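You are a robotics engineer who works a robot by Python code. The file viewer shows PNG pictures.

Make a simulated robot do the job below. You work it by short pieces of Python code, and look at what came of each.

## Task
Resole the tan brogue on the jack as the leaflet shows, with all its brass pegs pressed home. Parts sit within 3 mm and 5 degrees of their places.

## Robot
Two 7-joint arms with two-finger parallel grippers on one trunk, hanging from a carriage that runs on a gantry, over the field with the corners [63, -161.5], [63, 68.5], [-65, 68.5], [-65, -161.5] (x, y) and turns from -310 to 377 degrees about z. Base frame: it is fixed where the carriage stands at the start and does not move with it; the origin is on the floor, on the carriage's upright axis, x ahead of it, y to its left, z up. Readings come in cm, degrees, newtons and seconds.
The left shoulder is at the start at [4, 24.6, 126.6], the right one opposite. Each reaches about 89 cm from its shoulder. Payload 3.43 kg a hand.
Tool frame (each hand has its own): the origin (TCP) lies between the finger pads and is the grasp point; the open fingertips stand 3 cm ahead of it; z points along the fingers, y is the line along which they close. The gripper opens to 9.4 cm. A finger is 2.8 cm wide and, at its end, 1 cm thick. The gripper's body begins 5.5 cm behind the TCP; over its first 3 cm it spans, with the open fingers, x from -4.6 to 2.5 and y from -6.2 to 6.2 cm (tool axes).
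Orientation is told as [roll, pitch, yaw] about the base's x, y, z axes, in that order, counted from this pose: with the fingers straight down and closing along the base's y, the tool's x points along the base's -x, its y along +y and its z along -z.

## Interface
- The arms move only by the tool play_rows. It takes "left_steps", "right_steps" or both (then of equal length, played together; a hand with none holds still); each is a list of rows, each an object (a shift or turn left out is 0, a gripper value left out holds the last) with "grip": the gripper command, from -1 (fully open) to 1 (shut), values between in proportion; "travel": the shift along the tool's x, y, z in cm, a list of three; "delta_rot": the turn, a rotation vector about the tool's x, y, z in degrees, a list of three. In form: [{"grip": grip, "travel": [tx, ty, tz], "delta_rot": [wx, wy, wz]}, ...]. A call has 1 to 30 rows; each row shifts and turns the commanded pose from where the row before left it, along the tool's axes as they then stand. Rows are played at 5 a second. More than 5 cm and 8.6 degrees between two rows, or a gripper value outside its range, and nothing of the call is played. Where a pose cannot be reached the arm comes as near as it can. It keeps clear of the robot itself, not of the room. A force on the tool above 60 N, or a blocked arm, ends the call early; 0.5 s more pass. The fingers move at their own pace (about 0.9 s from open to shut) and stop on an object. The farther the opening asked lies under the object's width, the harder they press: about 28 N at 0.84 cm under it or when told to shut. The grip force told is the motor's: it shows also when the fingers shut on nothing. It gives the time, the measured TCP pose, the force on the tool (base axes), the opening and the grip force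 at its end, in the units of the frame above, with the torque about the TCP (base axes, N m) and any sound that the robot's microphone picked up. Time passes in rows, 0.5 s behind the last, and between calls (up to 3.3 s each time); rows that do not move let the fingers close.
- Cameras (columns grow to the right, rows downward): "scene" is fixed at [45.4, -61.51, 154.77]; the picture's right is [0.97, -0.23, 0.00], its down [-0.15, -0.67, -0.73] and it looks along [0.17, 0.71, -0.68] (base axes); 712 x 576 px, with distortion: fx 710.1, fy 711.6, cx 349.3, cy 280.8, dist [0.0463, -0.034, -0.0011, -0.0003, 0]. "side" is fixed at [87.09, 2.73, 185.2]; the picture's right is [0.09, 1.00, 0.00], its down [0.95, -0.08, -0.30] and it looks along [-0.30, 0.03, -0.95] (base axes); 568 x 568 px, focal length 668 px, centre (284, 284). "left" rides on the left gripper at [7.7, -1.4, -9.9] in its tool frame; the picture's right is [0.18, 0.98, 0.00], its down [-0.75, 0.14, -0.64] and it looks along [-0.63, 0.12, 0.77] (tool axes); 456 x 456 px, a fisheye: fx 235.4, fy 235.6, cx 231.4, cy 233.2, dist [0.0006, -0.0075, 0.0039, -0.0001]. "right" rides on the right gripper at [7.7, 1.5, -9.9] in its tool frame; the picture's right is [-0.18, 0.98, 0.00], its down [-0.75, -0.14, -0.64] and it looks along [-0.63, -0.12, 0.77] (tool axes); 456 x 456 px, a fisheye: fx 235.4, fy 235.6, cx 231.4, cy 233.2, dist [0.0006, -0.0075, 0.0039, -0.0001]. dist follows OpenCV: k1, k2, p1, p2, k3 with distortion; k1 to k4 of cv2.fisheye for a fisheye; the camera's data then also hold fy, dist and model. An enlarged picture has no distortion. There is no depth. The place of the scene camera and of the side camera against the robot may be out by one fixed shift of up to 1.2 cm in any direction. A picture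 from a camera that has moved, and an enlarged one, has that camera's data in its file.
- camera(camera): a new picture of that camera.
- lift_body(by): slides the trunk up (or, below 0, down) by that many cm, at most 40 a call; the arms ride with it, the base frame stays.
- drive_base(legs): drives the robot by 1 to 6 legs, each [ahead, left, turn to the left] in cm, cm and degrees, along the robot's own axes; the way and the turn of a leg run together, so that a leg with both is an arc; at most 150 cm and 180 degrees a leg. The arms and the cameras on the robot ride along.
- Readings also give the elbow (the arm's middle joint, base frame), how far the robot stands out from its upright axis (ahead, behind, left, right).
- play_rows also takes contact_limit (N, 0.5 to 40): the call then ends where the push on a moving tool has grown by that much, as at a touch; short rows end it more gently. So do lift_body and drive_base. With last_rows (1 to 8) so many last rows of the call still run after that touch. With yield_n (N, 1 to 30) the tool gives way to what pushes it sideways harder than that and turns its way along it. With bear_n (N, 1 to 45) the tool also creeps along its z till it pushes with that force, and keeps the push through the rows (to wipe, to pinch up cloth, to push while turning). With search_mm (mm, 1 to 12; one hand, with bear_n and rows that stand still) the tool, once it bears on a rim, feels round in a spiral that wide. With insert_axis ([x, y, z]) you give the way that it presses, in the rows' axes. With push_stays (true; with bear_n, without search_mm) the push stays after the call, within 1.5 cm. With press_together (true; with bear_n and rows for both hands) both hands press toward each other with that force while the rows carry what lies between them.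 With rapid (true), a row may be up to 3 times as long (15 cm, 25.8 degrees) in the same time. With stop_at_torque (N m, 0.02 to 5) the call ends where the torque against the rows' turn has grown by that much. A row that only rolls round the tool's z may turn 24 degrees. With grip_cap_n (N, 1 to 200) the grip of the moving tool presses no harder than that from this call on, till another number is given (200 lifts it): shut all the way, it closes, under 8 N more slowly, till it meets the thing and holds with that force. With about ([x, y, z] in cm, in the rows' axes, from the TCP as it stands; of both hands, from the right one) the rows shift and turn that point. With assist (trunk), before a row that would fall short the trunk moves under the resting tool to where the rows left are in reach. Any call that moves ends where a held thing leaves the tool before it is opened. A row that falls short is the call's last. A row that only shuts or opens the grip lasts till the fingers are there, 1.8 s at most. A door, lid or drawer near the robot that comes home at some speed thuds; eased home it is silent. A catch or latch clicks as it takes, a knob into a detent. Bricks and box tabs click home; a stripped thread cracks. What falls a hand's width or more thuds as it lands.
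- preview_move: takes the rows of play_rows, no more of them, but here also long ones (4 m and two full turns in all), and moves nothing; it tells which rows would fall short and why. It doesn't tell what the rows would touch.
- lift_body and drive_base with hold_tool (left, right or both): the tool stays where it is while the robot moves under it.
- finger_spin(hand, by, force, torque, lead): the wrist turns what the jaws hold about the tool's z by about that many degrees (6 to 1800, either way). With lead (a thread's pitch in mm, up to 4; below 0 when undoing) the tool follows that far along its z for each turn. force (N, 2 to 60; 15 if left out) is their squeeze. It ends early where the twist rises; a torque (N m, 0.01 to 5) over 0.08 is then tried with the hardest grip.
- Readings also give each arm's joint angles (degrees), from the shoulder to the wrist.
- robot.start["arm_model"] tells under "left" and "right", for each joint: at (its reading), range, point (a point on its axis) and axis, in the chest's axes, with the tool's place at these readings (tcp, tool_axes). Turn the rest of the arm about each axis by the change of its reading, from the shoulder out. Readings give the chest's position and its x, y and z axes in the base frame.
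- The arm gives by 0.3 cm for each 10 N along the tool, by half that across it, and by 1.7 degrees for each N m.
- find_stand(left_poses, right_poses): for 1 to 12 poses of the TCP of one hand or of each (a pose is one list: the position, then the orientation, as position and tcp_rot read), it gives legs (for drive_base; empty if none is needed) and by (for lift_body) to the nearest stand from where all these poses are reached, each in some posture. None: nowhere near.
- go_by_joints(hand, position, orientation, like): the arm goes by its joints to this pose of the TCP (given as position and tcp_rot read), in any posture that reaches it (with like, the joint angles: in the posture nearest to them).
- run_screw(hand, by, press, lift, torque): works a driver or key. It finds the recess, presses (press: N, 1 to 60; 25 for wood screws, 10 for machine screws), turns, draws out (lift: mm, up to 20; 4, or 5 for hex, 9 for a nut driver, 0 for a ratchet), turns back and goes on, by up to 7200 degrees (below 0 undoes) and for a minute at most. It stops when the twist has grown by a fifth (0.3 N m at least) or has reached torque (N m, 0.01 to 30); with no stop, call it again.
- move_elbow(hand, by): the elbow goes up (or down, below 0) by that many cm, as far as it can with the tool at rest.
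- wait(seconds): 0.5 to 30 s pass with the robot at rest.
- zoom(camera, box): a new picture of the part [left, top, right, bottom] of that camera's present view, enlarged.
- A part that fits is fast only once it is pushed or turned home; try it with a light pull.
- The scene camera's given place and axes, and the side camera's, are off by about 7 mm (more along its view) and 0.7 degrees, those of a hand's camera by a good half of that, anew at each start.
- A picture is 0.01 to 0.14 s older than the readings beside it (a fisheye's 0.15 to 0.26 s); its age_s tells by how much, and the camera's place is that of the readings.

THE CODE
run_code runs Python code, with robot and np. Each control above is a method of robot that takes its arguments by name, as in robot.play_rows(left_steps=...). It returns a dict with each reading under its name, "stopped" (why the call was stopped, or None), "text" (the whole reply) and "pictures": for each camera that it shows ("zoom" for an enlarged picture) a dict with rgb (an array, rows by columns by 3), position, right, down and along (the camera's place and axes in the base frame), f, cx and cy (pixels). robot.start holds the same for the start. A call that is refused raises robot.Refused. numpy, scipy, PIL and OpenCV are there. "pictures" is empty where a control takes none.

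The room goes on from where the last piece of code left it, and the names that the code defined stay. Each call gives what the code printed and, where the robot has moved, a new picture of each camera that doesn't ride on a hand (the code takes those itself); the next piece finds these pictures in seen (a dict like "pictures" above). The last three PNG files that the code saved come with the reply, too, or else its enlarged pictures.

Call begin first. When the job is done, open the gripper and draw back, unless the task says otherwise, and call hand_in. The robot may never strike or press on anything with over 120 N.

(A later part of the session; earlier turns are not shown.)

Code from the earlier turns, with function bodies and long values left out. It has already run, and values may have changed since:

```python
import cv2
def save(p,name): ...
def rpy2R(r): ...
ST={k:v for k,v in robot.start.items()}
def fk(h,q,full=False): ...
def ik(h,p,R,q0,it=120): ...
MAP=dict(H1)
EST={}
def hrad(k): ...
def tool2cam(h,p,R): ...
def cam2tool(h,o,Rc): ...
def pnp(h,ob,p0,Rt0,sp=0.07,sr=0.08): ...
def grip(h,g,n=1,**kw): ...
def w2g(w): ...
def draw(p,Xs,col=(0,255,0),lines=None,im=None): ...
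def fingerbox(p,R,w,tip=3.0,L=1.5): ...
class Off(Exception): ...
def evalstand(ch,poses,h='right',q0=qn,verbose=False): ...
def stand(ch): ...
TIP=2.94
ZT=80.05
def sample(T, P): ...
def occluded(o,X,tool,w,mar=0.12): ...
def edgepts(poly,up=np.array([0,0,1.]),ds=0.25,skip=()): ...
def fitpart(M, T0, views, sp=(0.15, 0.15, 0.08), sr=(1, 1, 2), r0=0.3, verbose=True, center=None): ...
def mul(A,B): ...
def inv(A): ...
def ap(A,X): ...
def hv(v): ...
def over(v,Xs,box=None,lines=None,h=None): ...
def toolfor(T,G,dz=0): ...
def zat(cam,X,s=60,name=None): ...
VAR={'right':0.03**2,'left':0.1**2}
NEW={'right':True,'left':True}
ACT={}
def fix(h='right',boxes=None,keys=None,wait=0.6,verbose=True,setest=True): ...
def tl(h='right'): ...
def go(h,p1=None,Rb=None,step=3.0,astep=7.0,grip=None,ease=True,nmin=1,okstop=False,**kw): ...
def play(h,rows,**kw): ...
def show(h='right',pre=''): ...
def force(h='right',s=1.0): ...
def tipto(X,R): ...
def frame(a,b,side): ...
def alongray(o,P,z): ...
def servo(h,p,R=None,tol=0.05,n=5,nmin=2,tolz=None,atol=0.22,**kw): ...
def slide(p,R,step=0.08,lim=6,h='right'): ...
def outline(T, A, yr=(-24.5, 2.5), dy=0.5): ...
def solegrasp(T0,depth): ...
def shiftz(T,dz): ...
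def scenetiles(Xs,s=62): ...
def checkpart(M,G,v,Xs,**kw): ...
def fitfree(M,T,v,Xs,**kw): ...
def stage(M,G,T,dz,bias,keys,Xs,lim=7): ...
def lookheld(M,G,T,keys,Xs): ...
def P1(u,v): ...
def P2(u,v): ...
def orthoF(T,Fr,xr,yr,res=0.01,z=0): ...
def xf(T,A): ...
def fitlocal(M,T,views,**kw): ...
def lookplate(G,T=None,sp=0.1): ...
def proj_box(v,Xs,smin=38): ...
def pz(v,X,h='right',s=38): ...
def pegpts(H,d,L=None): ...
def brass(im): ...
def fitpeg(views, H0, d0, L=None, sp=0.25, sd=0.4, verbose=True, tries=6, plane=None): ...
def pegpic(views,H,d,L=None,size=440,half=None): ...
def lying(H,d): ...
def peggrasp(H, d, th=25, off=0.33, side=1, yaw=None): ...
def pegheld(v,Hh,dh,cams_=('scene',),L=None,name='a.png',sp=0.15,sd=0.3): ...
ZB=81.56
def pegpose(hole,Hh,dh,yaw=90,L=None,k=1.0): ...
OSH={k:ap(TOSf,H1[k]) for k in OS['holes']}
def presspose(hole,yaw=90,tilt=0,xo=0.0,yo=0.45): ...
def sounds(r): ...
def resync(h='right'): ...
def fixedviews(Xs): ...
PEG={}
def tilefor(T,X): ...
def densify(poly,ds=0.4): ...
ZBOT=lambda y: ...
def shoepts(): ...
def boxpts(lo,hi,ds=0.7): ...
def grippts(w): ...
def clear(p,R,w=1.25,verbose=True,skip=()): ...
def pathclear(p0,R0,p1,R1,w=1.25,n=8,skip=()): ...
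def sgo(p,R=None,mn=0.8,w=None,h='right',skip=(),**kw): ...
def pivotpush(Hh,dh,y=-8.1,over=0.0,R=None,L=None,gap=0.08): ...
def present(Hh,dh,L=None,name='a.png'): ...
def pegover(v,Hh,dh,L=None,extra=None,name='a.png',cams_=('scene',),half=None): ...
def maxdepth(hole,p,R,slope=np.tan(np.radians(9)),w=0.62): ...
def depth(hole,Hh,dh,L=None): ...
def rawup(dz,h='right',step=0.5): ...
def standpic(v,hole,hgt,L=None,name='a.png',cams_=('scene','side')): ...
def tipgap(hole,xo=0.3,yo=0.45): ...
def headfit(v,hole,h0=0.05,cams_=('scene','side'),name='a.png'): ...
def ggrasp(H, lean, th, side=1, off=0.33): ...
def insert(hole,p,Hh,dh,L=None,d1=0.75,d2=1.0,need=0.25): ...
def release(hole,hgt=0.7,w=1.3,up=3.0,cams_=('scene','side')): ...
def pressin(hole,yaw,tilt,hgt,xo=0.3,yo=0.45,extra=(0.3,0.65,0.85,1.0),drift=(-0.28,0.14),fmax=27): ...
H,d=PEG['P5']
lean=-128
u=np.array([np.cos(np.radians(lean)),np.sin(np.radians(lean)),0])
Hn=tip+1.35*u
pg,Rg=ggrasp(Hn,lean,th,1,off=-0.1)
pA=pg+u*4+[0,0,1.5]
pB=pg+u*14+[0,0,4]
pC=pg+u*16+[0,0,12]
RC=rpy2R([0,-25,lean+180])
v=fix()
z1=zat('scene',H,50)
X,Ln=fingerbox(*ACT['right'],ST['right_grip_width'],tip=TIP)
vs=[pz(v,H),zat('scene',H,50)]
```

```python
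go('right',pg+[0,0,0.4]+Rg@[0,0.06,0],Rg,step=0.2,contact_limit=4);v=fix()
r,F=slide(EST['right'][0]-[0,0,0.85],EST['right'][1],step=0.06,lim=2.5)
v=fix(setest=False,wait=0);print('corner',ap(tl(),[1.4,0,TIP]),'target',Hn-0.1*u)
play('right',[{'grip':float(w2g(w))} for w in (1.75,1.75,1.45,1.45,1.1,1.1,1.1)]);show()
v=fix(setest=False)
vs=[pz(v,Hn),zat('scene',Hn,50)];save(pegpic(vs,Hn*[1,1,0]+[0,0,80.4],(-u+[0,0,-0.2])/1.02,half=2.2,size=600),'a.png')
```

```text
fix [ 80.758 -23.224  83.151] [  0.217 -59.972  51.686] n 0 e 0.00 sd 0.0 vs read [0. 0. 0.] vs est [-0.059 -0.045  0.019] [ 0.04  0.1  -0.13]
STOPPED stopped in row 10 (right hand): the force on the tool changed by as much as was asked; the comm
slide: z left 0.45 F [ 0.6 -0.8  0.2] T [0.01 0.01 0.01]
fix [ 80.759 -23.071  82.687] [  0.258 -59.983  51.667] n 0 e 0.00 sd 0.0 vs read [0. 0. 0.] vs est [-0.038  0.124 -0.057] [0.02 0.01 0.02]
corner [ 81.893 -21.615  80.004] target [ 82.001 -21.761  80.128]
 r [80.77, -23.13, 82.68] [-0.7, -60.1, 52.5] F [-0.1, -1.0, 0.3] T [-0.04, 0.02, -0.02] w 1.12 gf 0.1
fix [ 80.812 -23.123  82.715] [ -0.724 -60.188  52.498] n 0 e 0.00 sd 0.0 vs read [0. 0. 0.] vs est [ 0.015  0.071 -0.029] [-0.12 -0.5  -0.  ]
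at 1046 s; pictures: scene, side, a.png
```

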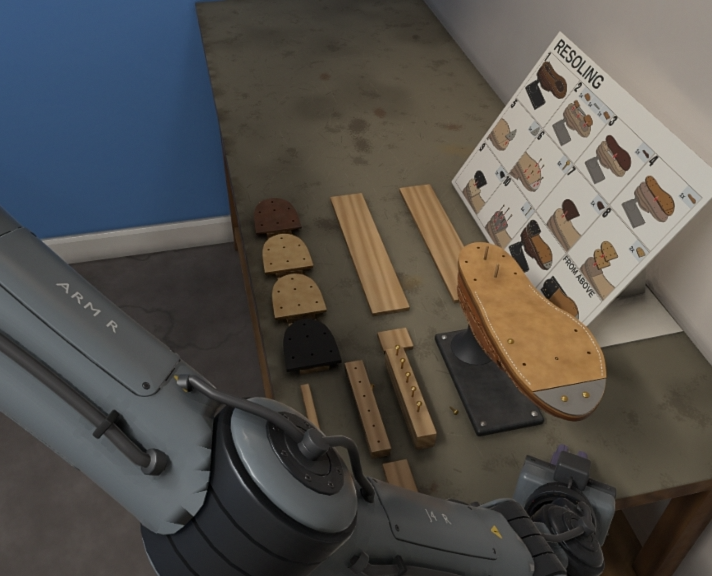

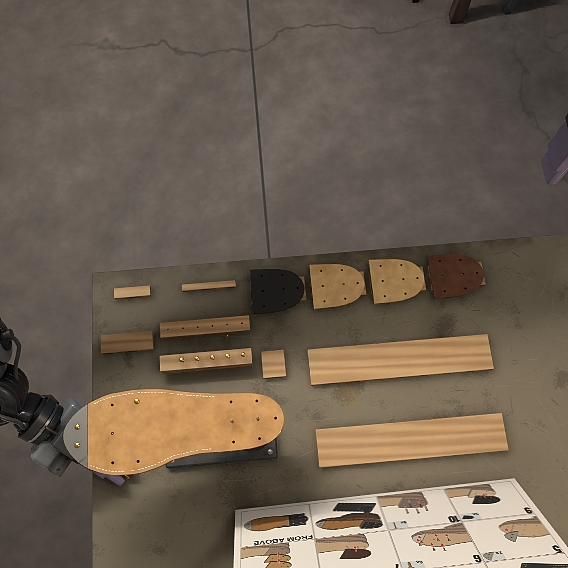

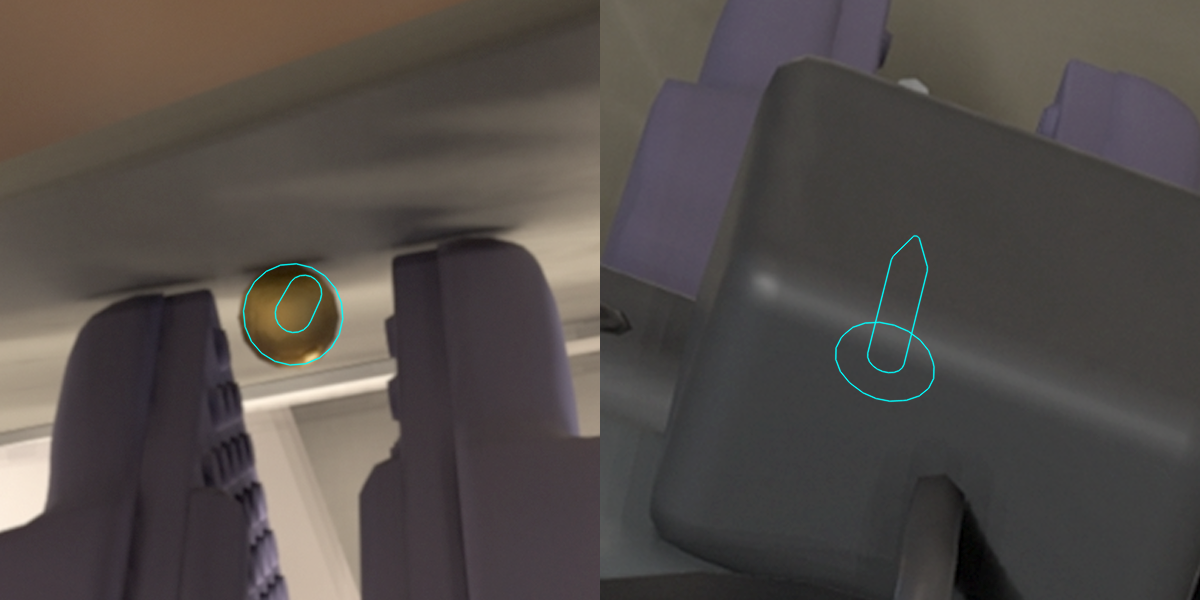

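```python
grip('right',1,grip_cap_n=10);grip('right',1,n=4);show()
v=fix(setest=False);save(pz(v,Hn),'b.png')
if 0.5<ST['right_grip_width']<0.7:
    go('right',EST['right'][0]+[0,0,0.5],step=0.15);go('right',pg+u*1.5+[0,0,0.8],step=0.3);show()
    v=fix();Hh,dh=pegheld(v,np.array([1.12,0,2.72]),np.array([-0.31,0,0.95]),cams_=())
```

```text
r [80.78, -23.14, 82.68] [-0.7, -60.1, 52.5] F [-0.6, -1.0, -0.5] T [0.01, 0.02, 0.05] w 0.59 gf 10.8
fix [ 80.816 -23.127  82.714] [ -0.721 -60.224  52.494] n 0 e 0.00 sd 0.0 vs read [0. 0. 0.] vs est [ 0.019  0.067 -0.03 ] [-0.09 -0.52 -0.01]
 r [79.86, -24.42, 83.44] [-0.7, -60.1, 52.5] F [-0.8, -0.5, -0.2] T [0.0, 0.03, -0.02] w 0.59 gf 11.1
fix [ 79.933 -24.384  83.442] [ -0.711 -60.224  52.569] n 0 e 0.00 sd 0.0 vs read [0. 0. 0.] vs est [-0.008  0.014 -0.09 ] [-0.09 -0.52  0.08]
in hand: head [0.982 0.009 2.713] dir [-0.237  0.103  0.966] pivot -13.8 side 5.9 tip world [ 81.79  -21.791  80.863]
at 1054 s; pictures: scene, side, b.png, a.png
```

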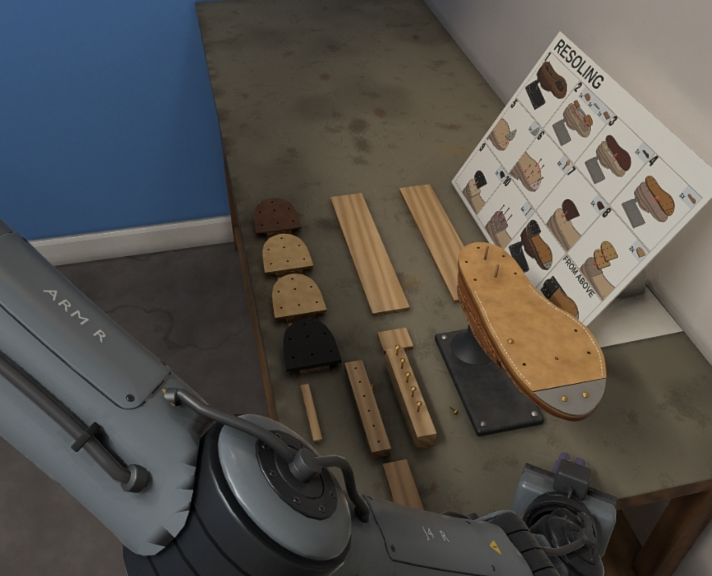

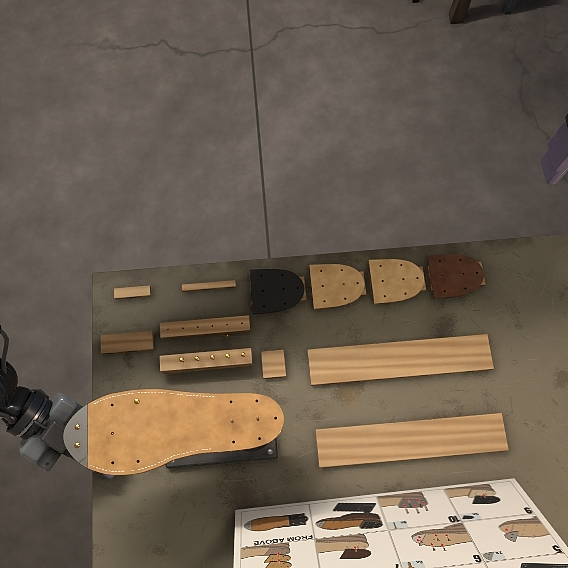

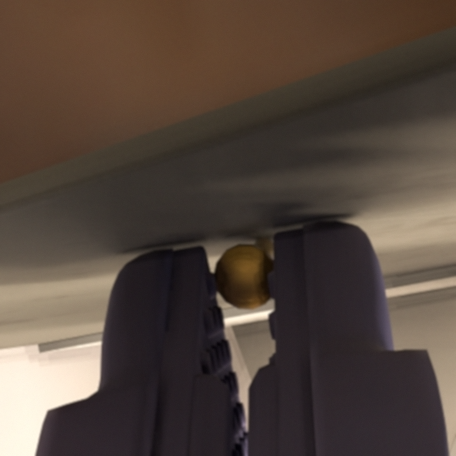

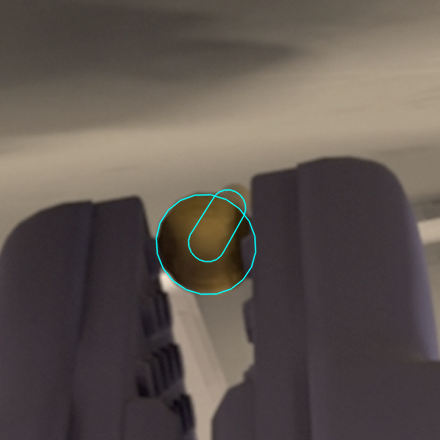

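```python
PEG.pop('P5')
sgo(pA,Rg,step=0.8,mn=1.0);sgo(pg+u*10+[-2,0,4],Rg,step=1.5)
sgo([66,-28,94],rpy2R([0,-25,lean+180]),step=1.5,astep=5);sgo([60,-22,97],[0,0,52],step=2)
show();print(ST['right_joint angles'])
stand([24.6,30,135.8]);VAR['right']=0.1**2;NEW['right']=True;show()
Hh,dh=present(Hh,dh);show()
```

```text
r [59.89, -21.95, 97.19] [0.2, 0.4, 52.2] F [1.4, 0.0, -0.1] T [0.01, 0.01, 0.01] w 0.59 gf 10.9
[83.5, 49.8, -105.1, 111.2, -73.0, -10.9, 99.2]
chest [23.97, 30.53, 136.2] [23.96, 30.39, 1.4]
 r [65.81, 6.29, 97.25] [0.2, 0.3, 52.6] F [-0.4, -0.5, 0.4] T [0.02, 0.02, 0.01] w 0.59 gf 10.9
in hand: head [0.966 0.008 2.759] dir [-0.196  0.13   0.972] pivot -11.4 side 7.5 tip world [59.289 -9.189 92.374]
 r [59.96, -6.94, 95.82] [-32.3, 8.0, 12.8] F [0.1, 0.7, -0.4] T [-0.01, -0.02, 0.01] w 0.59 gf 11.0
at 1069 s; pictures: scene, side, a.png
```

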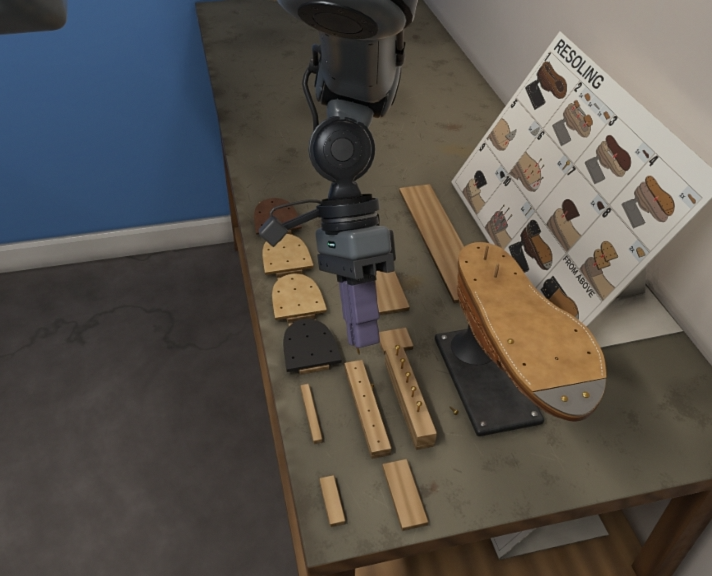

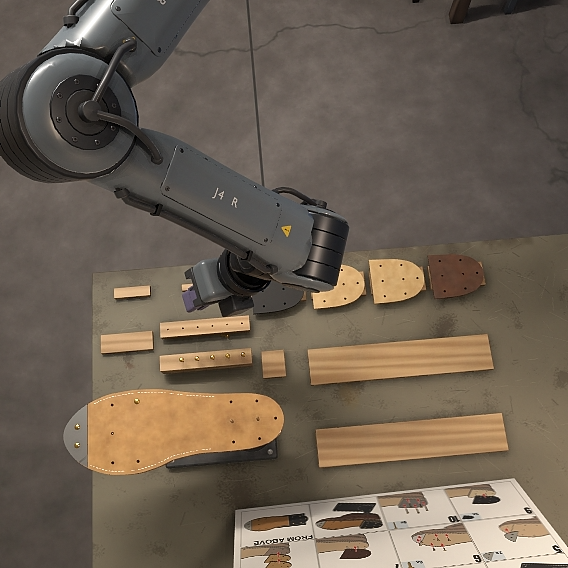

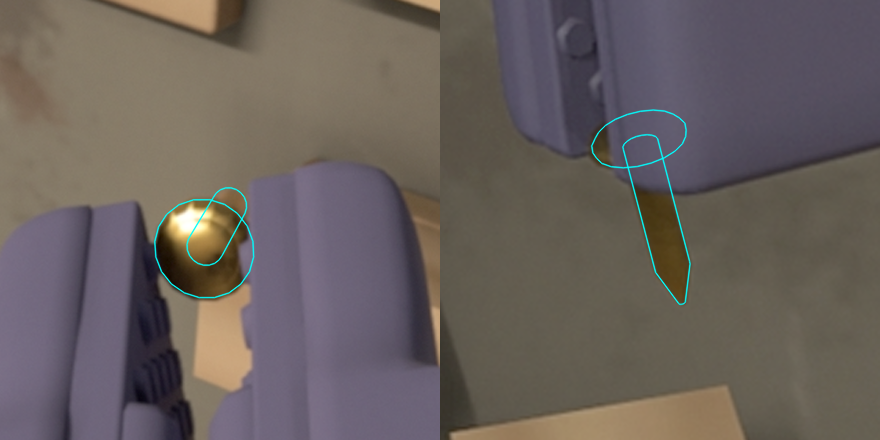

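```python
sgo([57,-8.1,89],[0,0,0])
v=pivotpush(Hh,dh,over=0.07)
go('right',EST['right'][0]+[-1.8,0,1],step=0.5);v=fix(verbose=False)
Hh,dh=present(Hh+[0.03,0,-0.01],np.array([0,0.1,1.]));show()
```

```text
servo 4 at [60.016 -8.139 84.547] [-0.01  0.29 -0.35] err [ 0.06  -0.039 -0.063] [-0.01  0.29 -0.35] cmd err [ 0.014 -0.013 -0.015] n 14
(array([-2.1, -1.4, -0.5]), array([0.  , 0.11, 0.02]))
head to wall 0.10193695690421123
 r [60.49, -8.05, 84.79] [-0.1, 0.4, -0.4] F [-2.1, -1.4, -0.5] T [0.0, 0.11, 0.02] w 0.59 gf 11.1
in hand: head [0.989 0.008 2.756] dir [0.043 0.098 0.994] pivot 2.5 side 5.7 tip world [59.036 -9.377 92.293]
 r [60.01, -7.04, 95.64] [-32.1, 8.0, 12.7] F [0.3, 0.4, 0.2] T [0.0, -0.01, 0.0] w 0.59 gf 11.1
at 1093 s; pictures: scene, side, a.png
```

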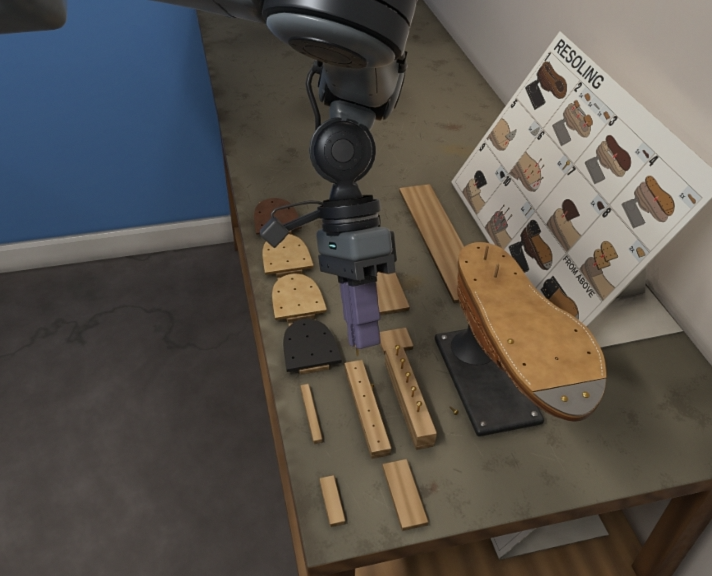

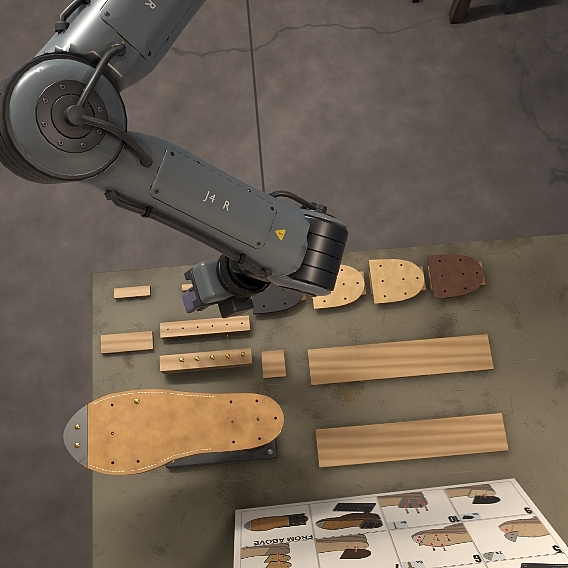

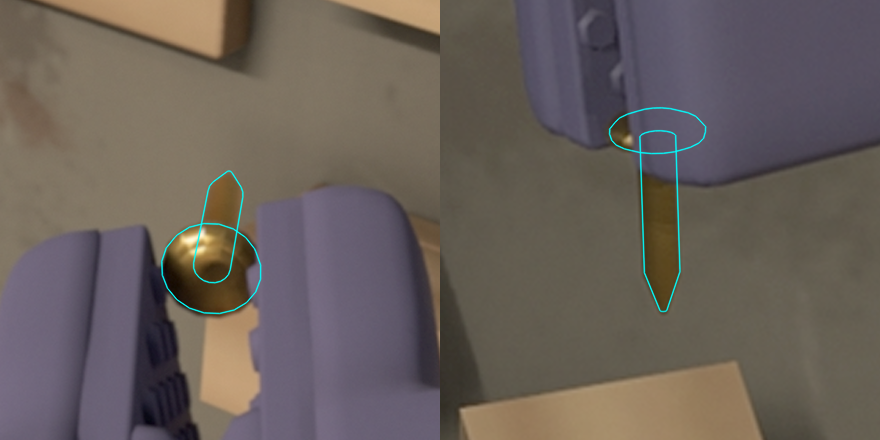

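```python
key='os2';hole=OSH[key].copy();MAP.pop(key)
p,Rr=pegpose(hole,Hh,dh,yaw=90);print(maxdepth(hole,p,Rr,slope=0.04));evalstand(ST['chest position'],[(p,Rr)],q0=[100,55,-124,71,-70,7,17],verbose=True)
sgo([62,-10,106],[0,0,60]);sgo(p+[0,0,3],Rr)
v=fix()
v=servo('right',p+[0,0,0.35],Rr,tol=0.045,nmin=3,n=7)
show()
vs=pegover(v,Hh,dh,extra=[hole])
```

```text
1.0646767583572938
   [ 74.045 -18.02  102.17 ] [-6. -2. 90.] [ 100.   66. -117.   86.  -66.    6.   20.] 0.0 18
fix [ 74.223 -17.839 105.264] [-5.726 -2.637 90.108] n 18 e 0.34 sd 0.02 vs read [0.075 0.035 0.081] vs est [0.178 0.182 0.093] [ 0.18 -0.07 -0.02]
servo 7 at [ 73.98  -18.061 102.439] [-5.72 -2.65 90.11] err [-0.065 -0.04  -0.081] [ 0.19 -0.06 -0.01] cmd err [-0.01  -0.006 -0.02 ] n 15
 r [73.84, -18.1, 102.43] [-5.7, -2.6, 90.1] F [0.9, -1.2, 0.4] T [0.02, 0.01, 0.0] w 0.59 gf 11.2
at 1110 s; pictures: scene, side, a.png
```

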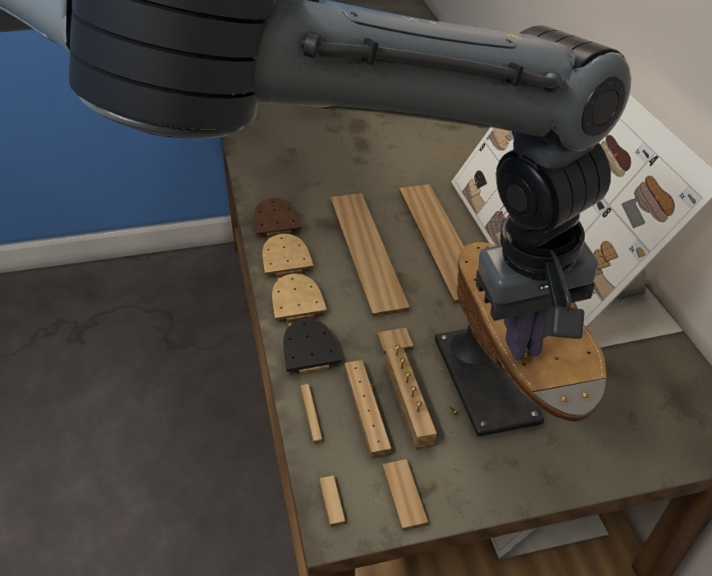

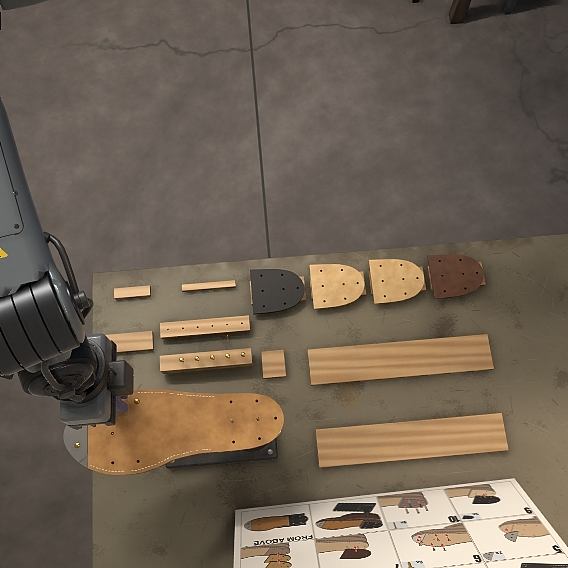

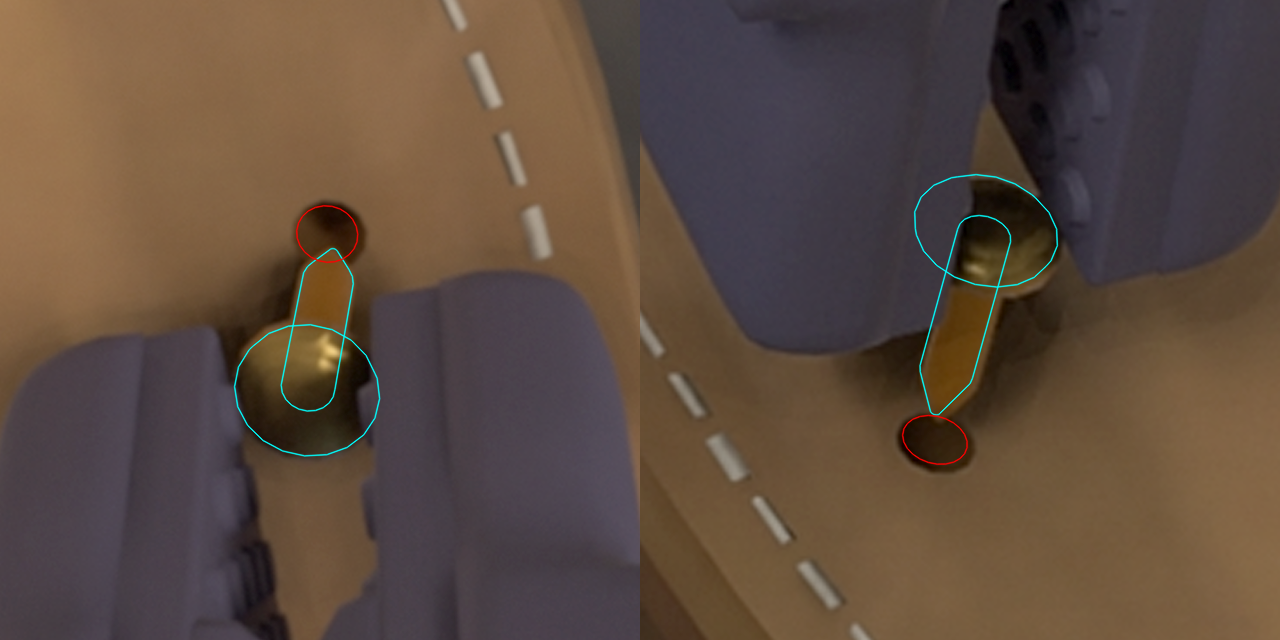

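```python
v,ok=insert(hole,p,Hh,dh)
vs=pegover(v,Hh,dh,extra=[hole],name='b.png')
if ok and depth(hole,Hh,dh)[0]>0.65 and ST['right_wrist_force'][2]<9: v,vs=release(hole)
```

```text
STOPPED stopped in row 15 (right hand): the force on the tool changed by as much as was asked; the comm
slide: z left 0.31 F [-0.1  1.2  0.5] T [ 0.01  0.   -0.01]
depth (np.float64(0.35), array([-0.07, -0.  ]))
slide: z left 0.00 F [-0.8  0.9  5.5] T [-0.01  0.01  0.01]
depth (np.float64(0.72), array([-0.08, -0.07]))
 r [73.88, -18.1, 101.37] [-5.7, -2.6, 90.1] F [-0.8, 0.9, 5.5] T [-0.01, 0.01, 0.01] w 0.61 gf 11.2
[ 1.3 -0.1  2.9]
 r [73.85, -17.98, 101.42] [-5.7, -2.5, 90.2] F [-0.1, -0.7, -0.7] T [0.0, 0.01, 0.01] w 1.41 gf 0.1
at 1124 s; pictures: scene, side, b.png, a.png
```

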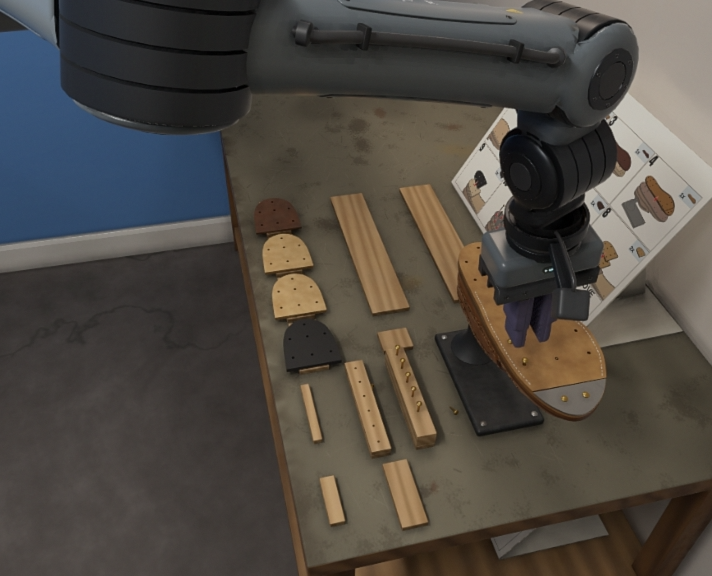

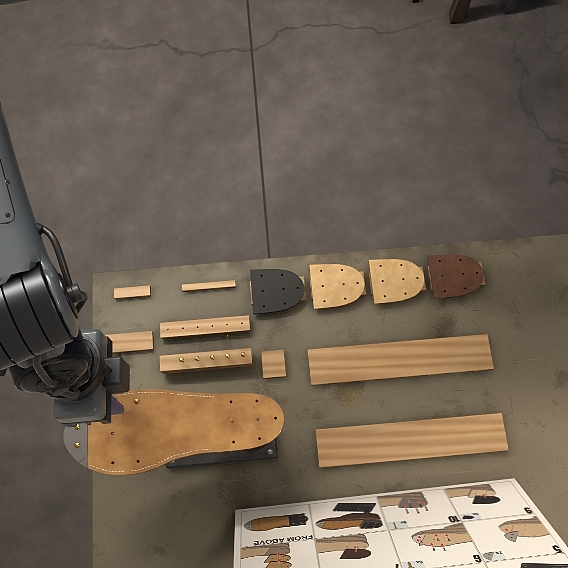

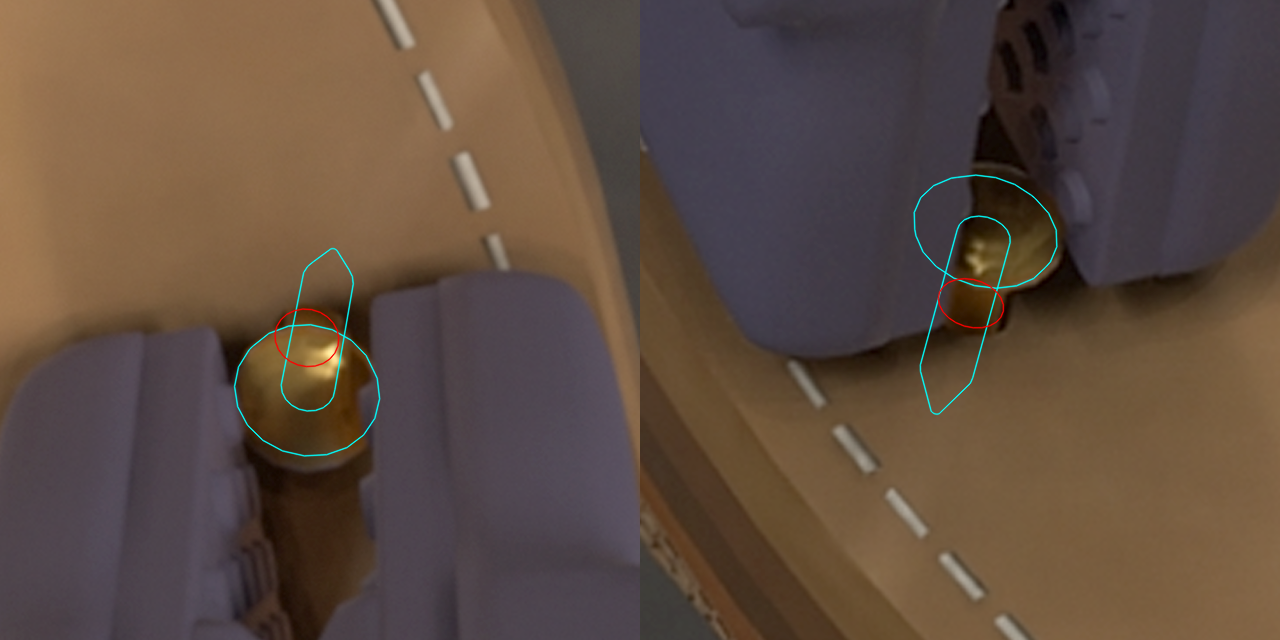

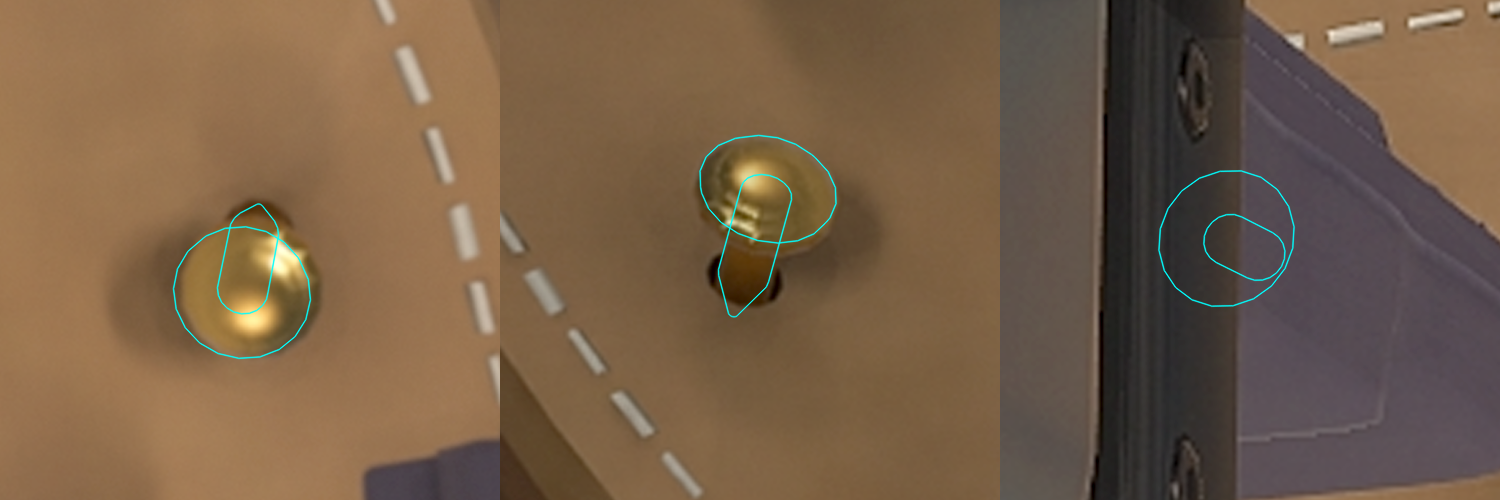

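```python
v=pressin(hole,90,2,0.85,drift=(-0.1,0.05))
vs=headfit(v,hole,cams_=('scene',),name='b.png')
sgo([66,-10,106],[0,0,90]);sgo([66,14,104],[0,0,90])
ims=[]
for k in ('P2','P4'):
    H,d=PEG[k];vs=[zat('scene',H+d*0.7,50),zat('side',H+d*0.7,45)]
    ims.append(pegpic(vs,H,d,half=2.2))
save(np.vstack(ims),'a.png')
```

```text
servo 1 at [ 74.73  -18.664 102.29 ] [-0.06 -2.13 89.89] err [-0.031  0.029  0.034] [ 0.13 -0.06 -0.12] cmd err [-0.011  0.013  0.012] n 15
cmd -0.3 F [-2.7  1.7 12.3] T [0.02 0.1  0.01] gap 0.181 xy [0.082 0.008]
cmd -0.65 F [-4.1  3.2 20.7] T [ 0.01  0.22 -0.05] gap 0.165 xy [0.09  0.002]
cmd -0.85 F [-5.2  2.9 24.5] T [0.06 0.28 0.  ] gap 0.155 xy [ 0.094 -0.001]
cmd -1.0 F [-6.8  1.9 27. ] T [-0.04  0.22 -0.04] gap 0.152 xy [ 0.093 -0.003]
at 1150 s; pictures: scene, side, b.png, a.png
```

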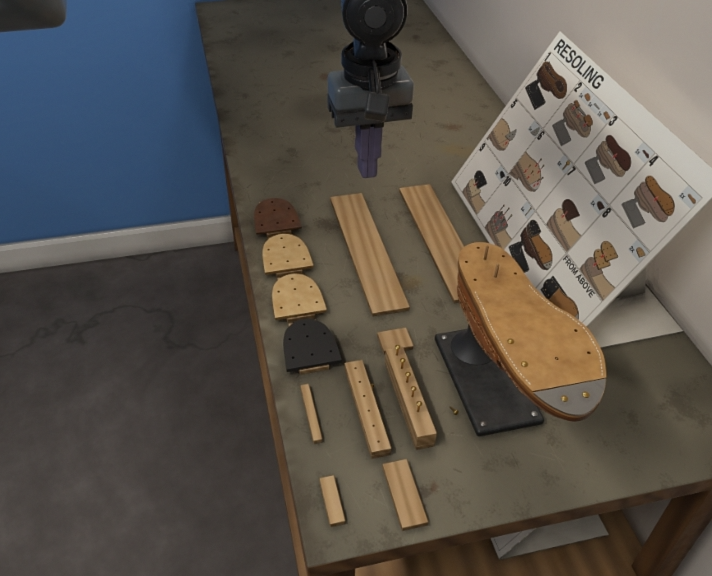

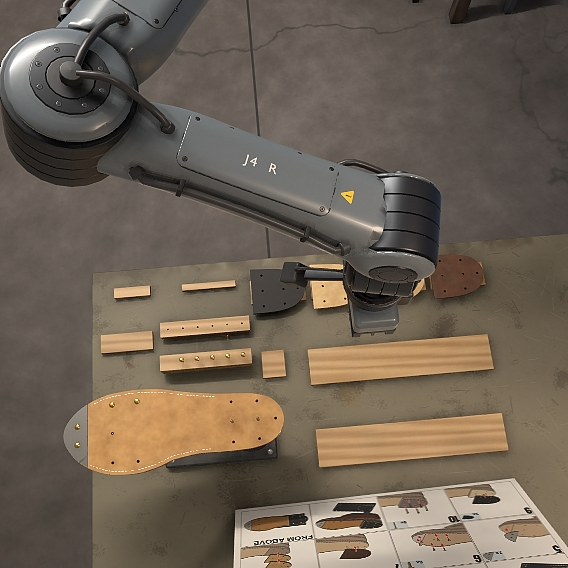

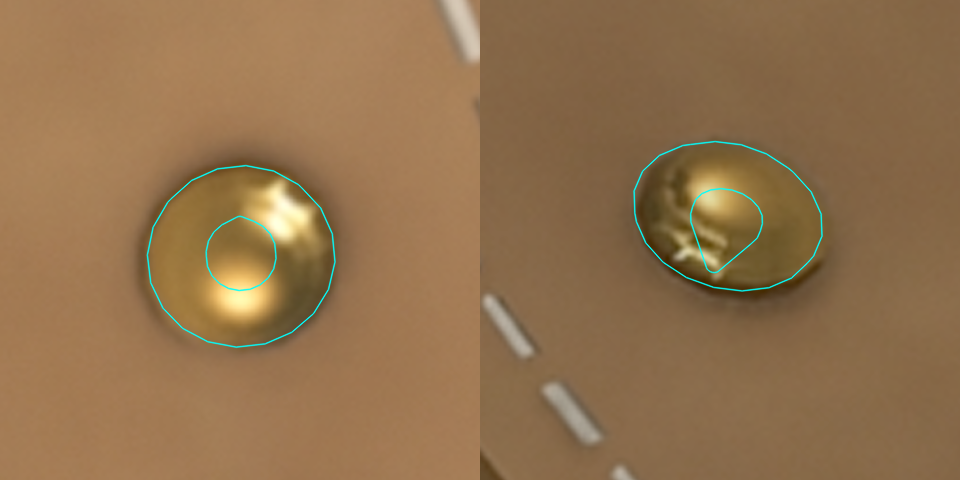

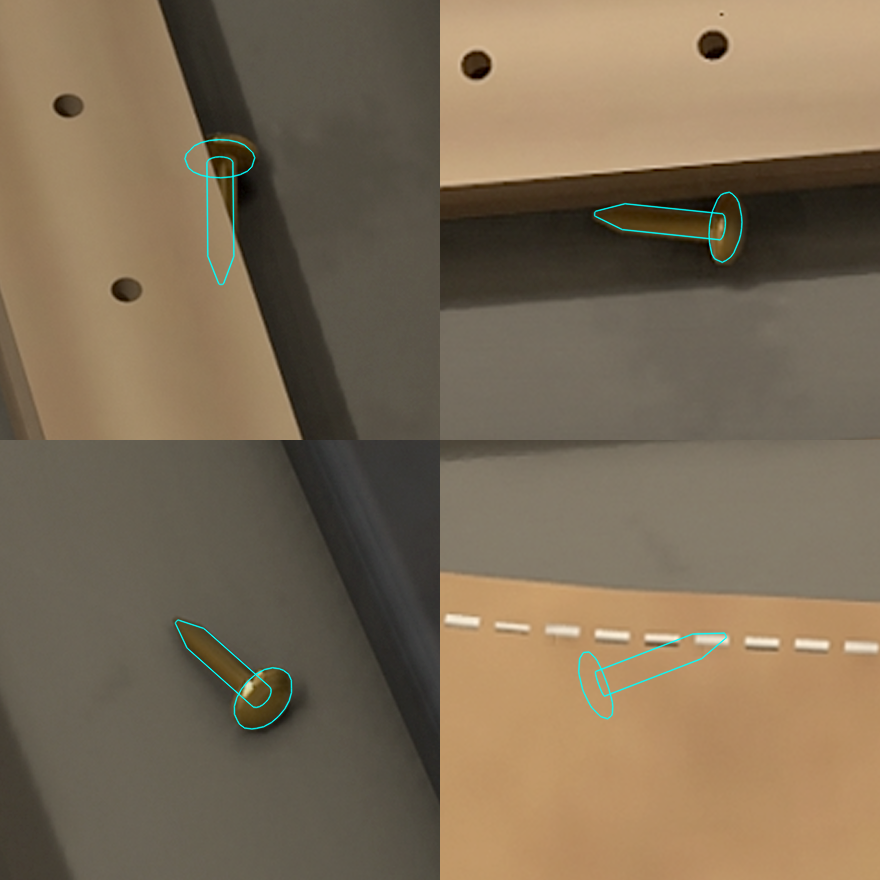

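```python
R90=rpy2R([0,0,90]);xs=63.17
clear(np.array([xs,-8.5,ZT+TIP+0.5]),R90,0);clear(np.array([xs,1,ZT+TIP+0.5]),R90,0)
sgo([xs,-8.5,92],R90);fix(verbose=False);sgo([xs+0.1,-8.5,ZB+TIP+0.6],R90,step=1,mn=0.3)
v=servo('right',[xs+0.05,-8.5,ZB+TIP+0.4],R90,tol=0.05,nmin=2,n=4,tolz=0.1,atol=0.4)
r,F=slide([xs+0.05,-8.5,ZT+TIP+0.5],EST['right'][1],step=0.1,lim=3)
v=servo('right',[xs,-8.3,ZT+TIP+0.5],R90,tol=0.05,nmin=2,n=5,tolz=0.04,atol=0.4);show()
z=zat('side',[62.5,-6,80.5],55);z['rgb']=(255*(z['rgb']/255.)**0.7).astype(np.uint8);save(z,'a.png');save(v['F'],'b.png')
```

```text
[('finger-blk', 0.19), ('finger-blk2', 0.33), ('finger-lpegs', 1.13), ('body-shoe', 4.32)]
   [('finger-blk', 0.67), ('finger-blk2', 0.68), ('finger-r_tp', 1.2), ('finger-lpegs', 1.76)]
servo 2 at [63.26  -8.484 84.895] [ 0.08  0.01 90.27] err [ 0.04   0.016 -0.005] [-0.01  0.08  0.27] cmd err [ 0.01   0.01  -0.002] n 6
slide: z left 0.00 F [-0.1  0.4 -0.3] T [-0.04  0.    0.  ]
servo 5 at [63.197 -8.248 83.507] [ 0.07  0.01 90.26] err [0.027 0.052 0.017] [-0.01  0.07  0.26] cmd err [0.004 0.012 0.007] n 5
 r [63.22, -8.27, 83.47] [0.0, 0.0, 90.2] F [-0.5, 0.1, 0.0] T [0.01, 0.04, 0.0] w 0.0 gf 19.5
at 1172 s; pictures: scene, side, a.png, b.png
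```

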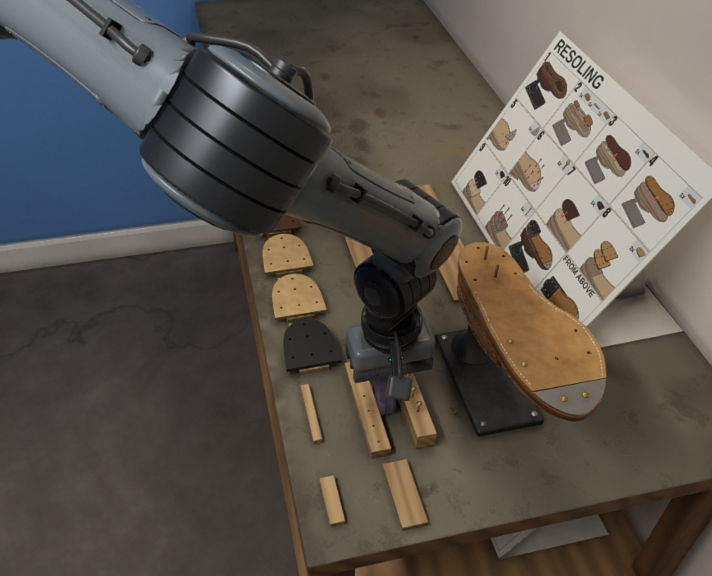

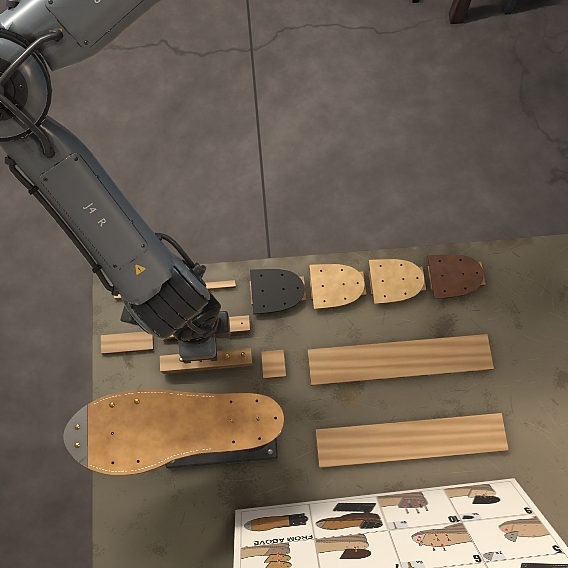

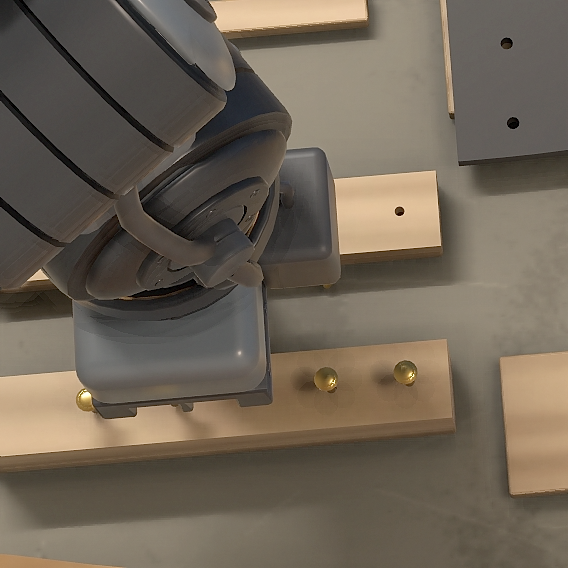

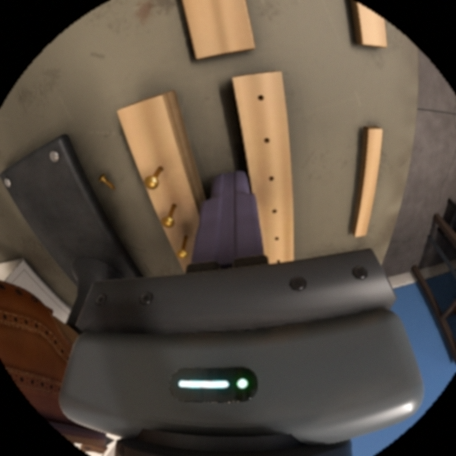

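```python
print([MAP['bl%d'%i].round(2) for i in (0,5)])
zs=EST['right'][0][2]
r=go('right',[63.11,-6.5,zs],step=0.2,ease=False,contact_limit=3,okstop=True)
r=go('right',[63.11,-2.5,zs],step=0.15,ease=False,contact_limit=3,okstop=True);show();v=fix()
z=zat('side',[62.5,-1.5,80.5],55);z['rgb']=(255*(z['rgb']/255.)**0.7).astype(np.uint8);save(z,'a.png');save(pz(v,[62.5,-4.5,80.3],s=70),'b.png')
```

```text
[array([ 60.76, -13.99,  81.57]), array([60.74, -2.24, 81.57])]
STOPPED stopped in row 13 (right hand): the force on the tool changed by as much as was asked; the comm
 r [63.11, -4.89, 83.48] [0.0, 0.0, 90.2] F [0.0, -0.4, 0.8] T [0.0, 0.02, 0.01] w 0.0 gf 19.7
fix [63.088 -4.867 83.561] [ 0.16  -0.109 90.2  ] n 7 e 0.58 sd 0.007 vs read [-0.024  0.003  0.036] vs est [-0.022  0.026  0.064] [ 0.12  0.09 -0.06]
at 1178 s; pictures: scene, side, a.png, b.png
```

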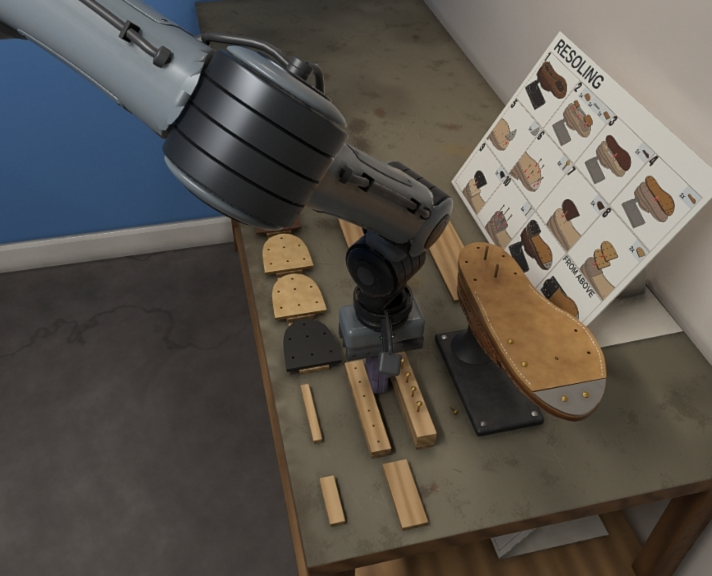

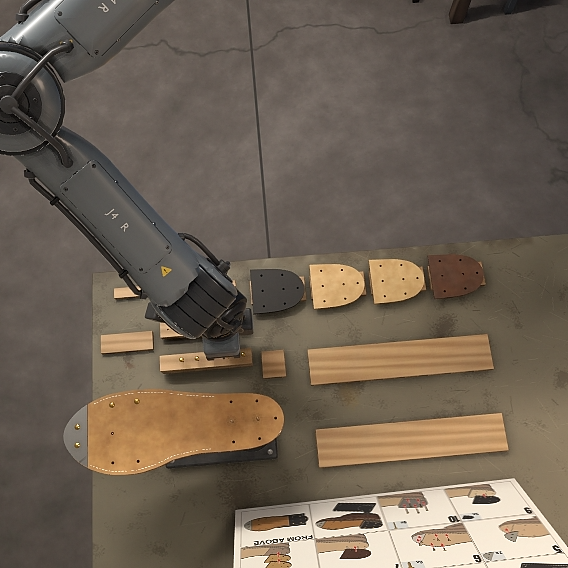

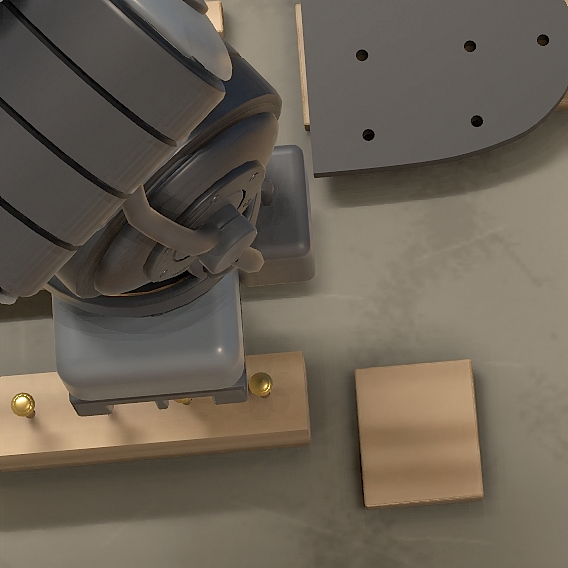

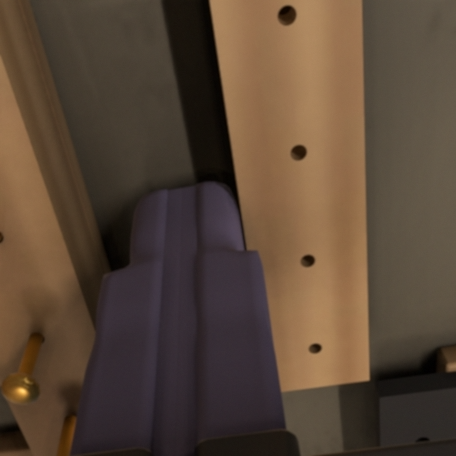

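```python
for yy in (-4.0,-3.0,-2.0):
    r=go('right',[63.13,yy,zs-0.03],step=0.1,ease=False,contact_limit=5,okstop=True);show();print(force())
    if r['stopped']: break
v=fix()
z=zat('side',[62.5,-1.5,80.5],55);z['rgb']=(255*(z['rgb']/255.)**0.7).astype(np.uint8);save(z,'a.png');z=pz(v,[62.5,EST['right'][0][1]-1.5,80.3],s=60);z['rgb']=(255*(z['rgb']/255.)**0.6).astype(np.uint8);save(z,'b.png')
```

```text
r [62.97, -4.04, 83.49] [0.0, 0.1, 90.2] F [-0.4, -1.9, 1.7] T [0.0, 0.03, 0.03] w 0.0 gf 19.8
(array([-0.3,  0.5,  1.2]), array([0.03, 0.03, 0.02]))
 r [63.05, -2.92, 83.44] [0.0, 0.0, 90.2] F [0.2, -0.3, 1.0] T [-0.03, 0.0, 0.03] w 0.0 gf 19.8
(array([-0.5,  0.2, -0.1]), array([ 0.01,  0.01, -0.02]))
 r [63.02, -1.95, 83.55] [0.0, 0.0, 90.2] F [0.5, 0.3, -0.5] T [0.02, -0.01, 0.0] w 0.0 gf 19.5
(array([-0.2,  0.4,  0.1]), array([ 0.03,  0.01, -0.02]))
fix [63.098 -1.994 83.491] [ 0.101 -0.023 90.217] n 8 e 0.28 sd 0.007 vs read [ 0.002  0.013 -0.018] vs est [-0.032  0.006  0.024] [-0.09 -0.06  0.02]
at 1188 s; pictures: scene, side, a.png, b.png
```

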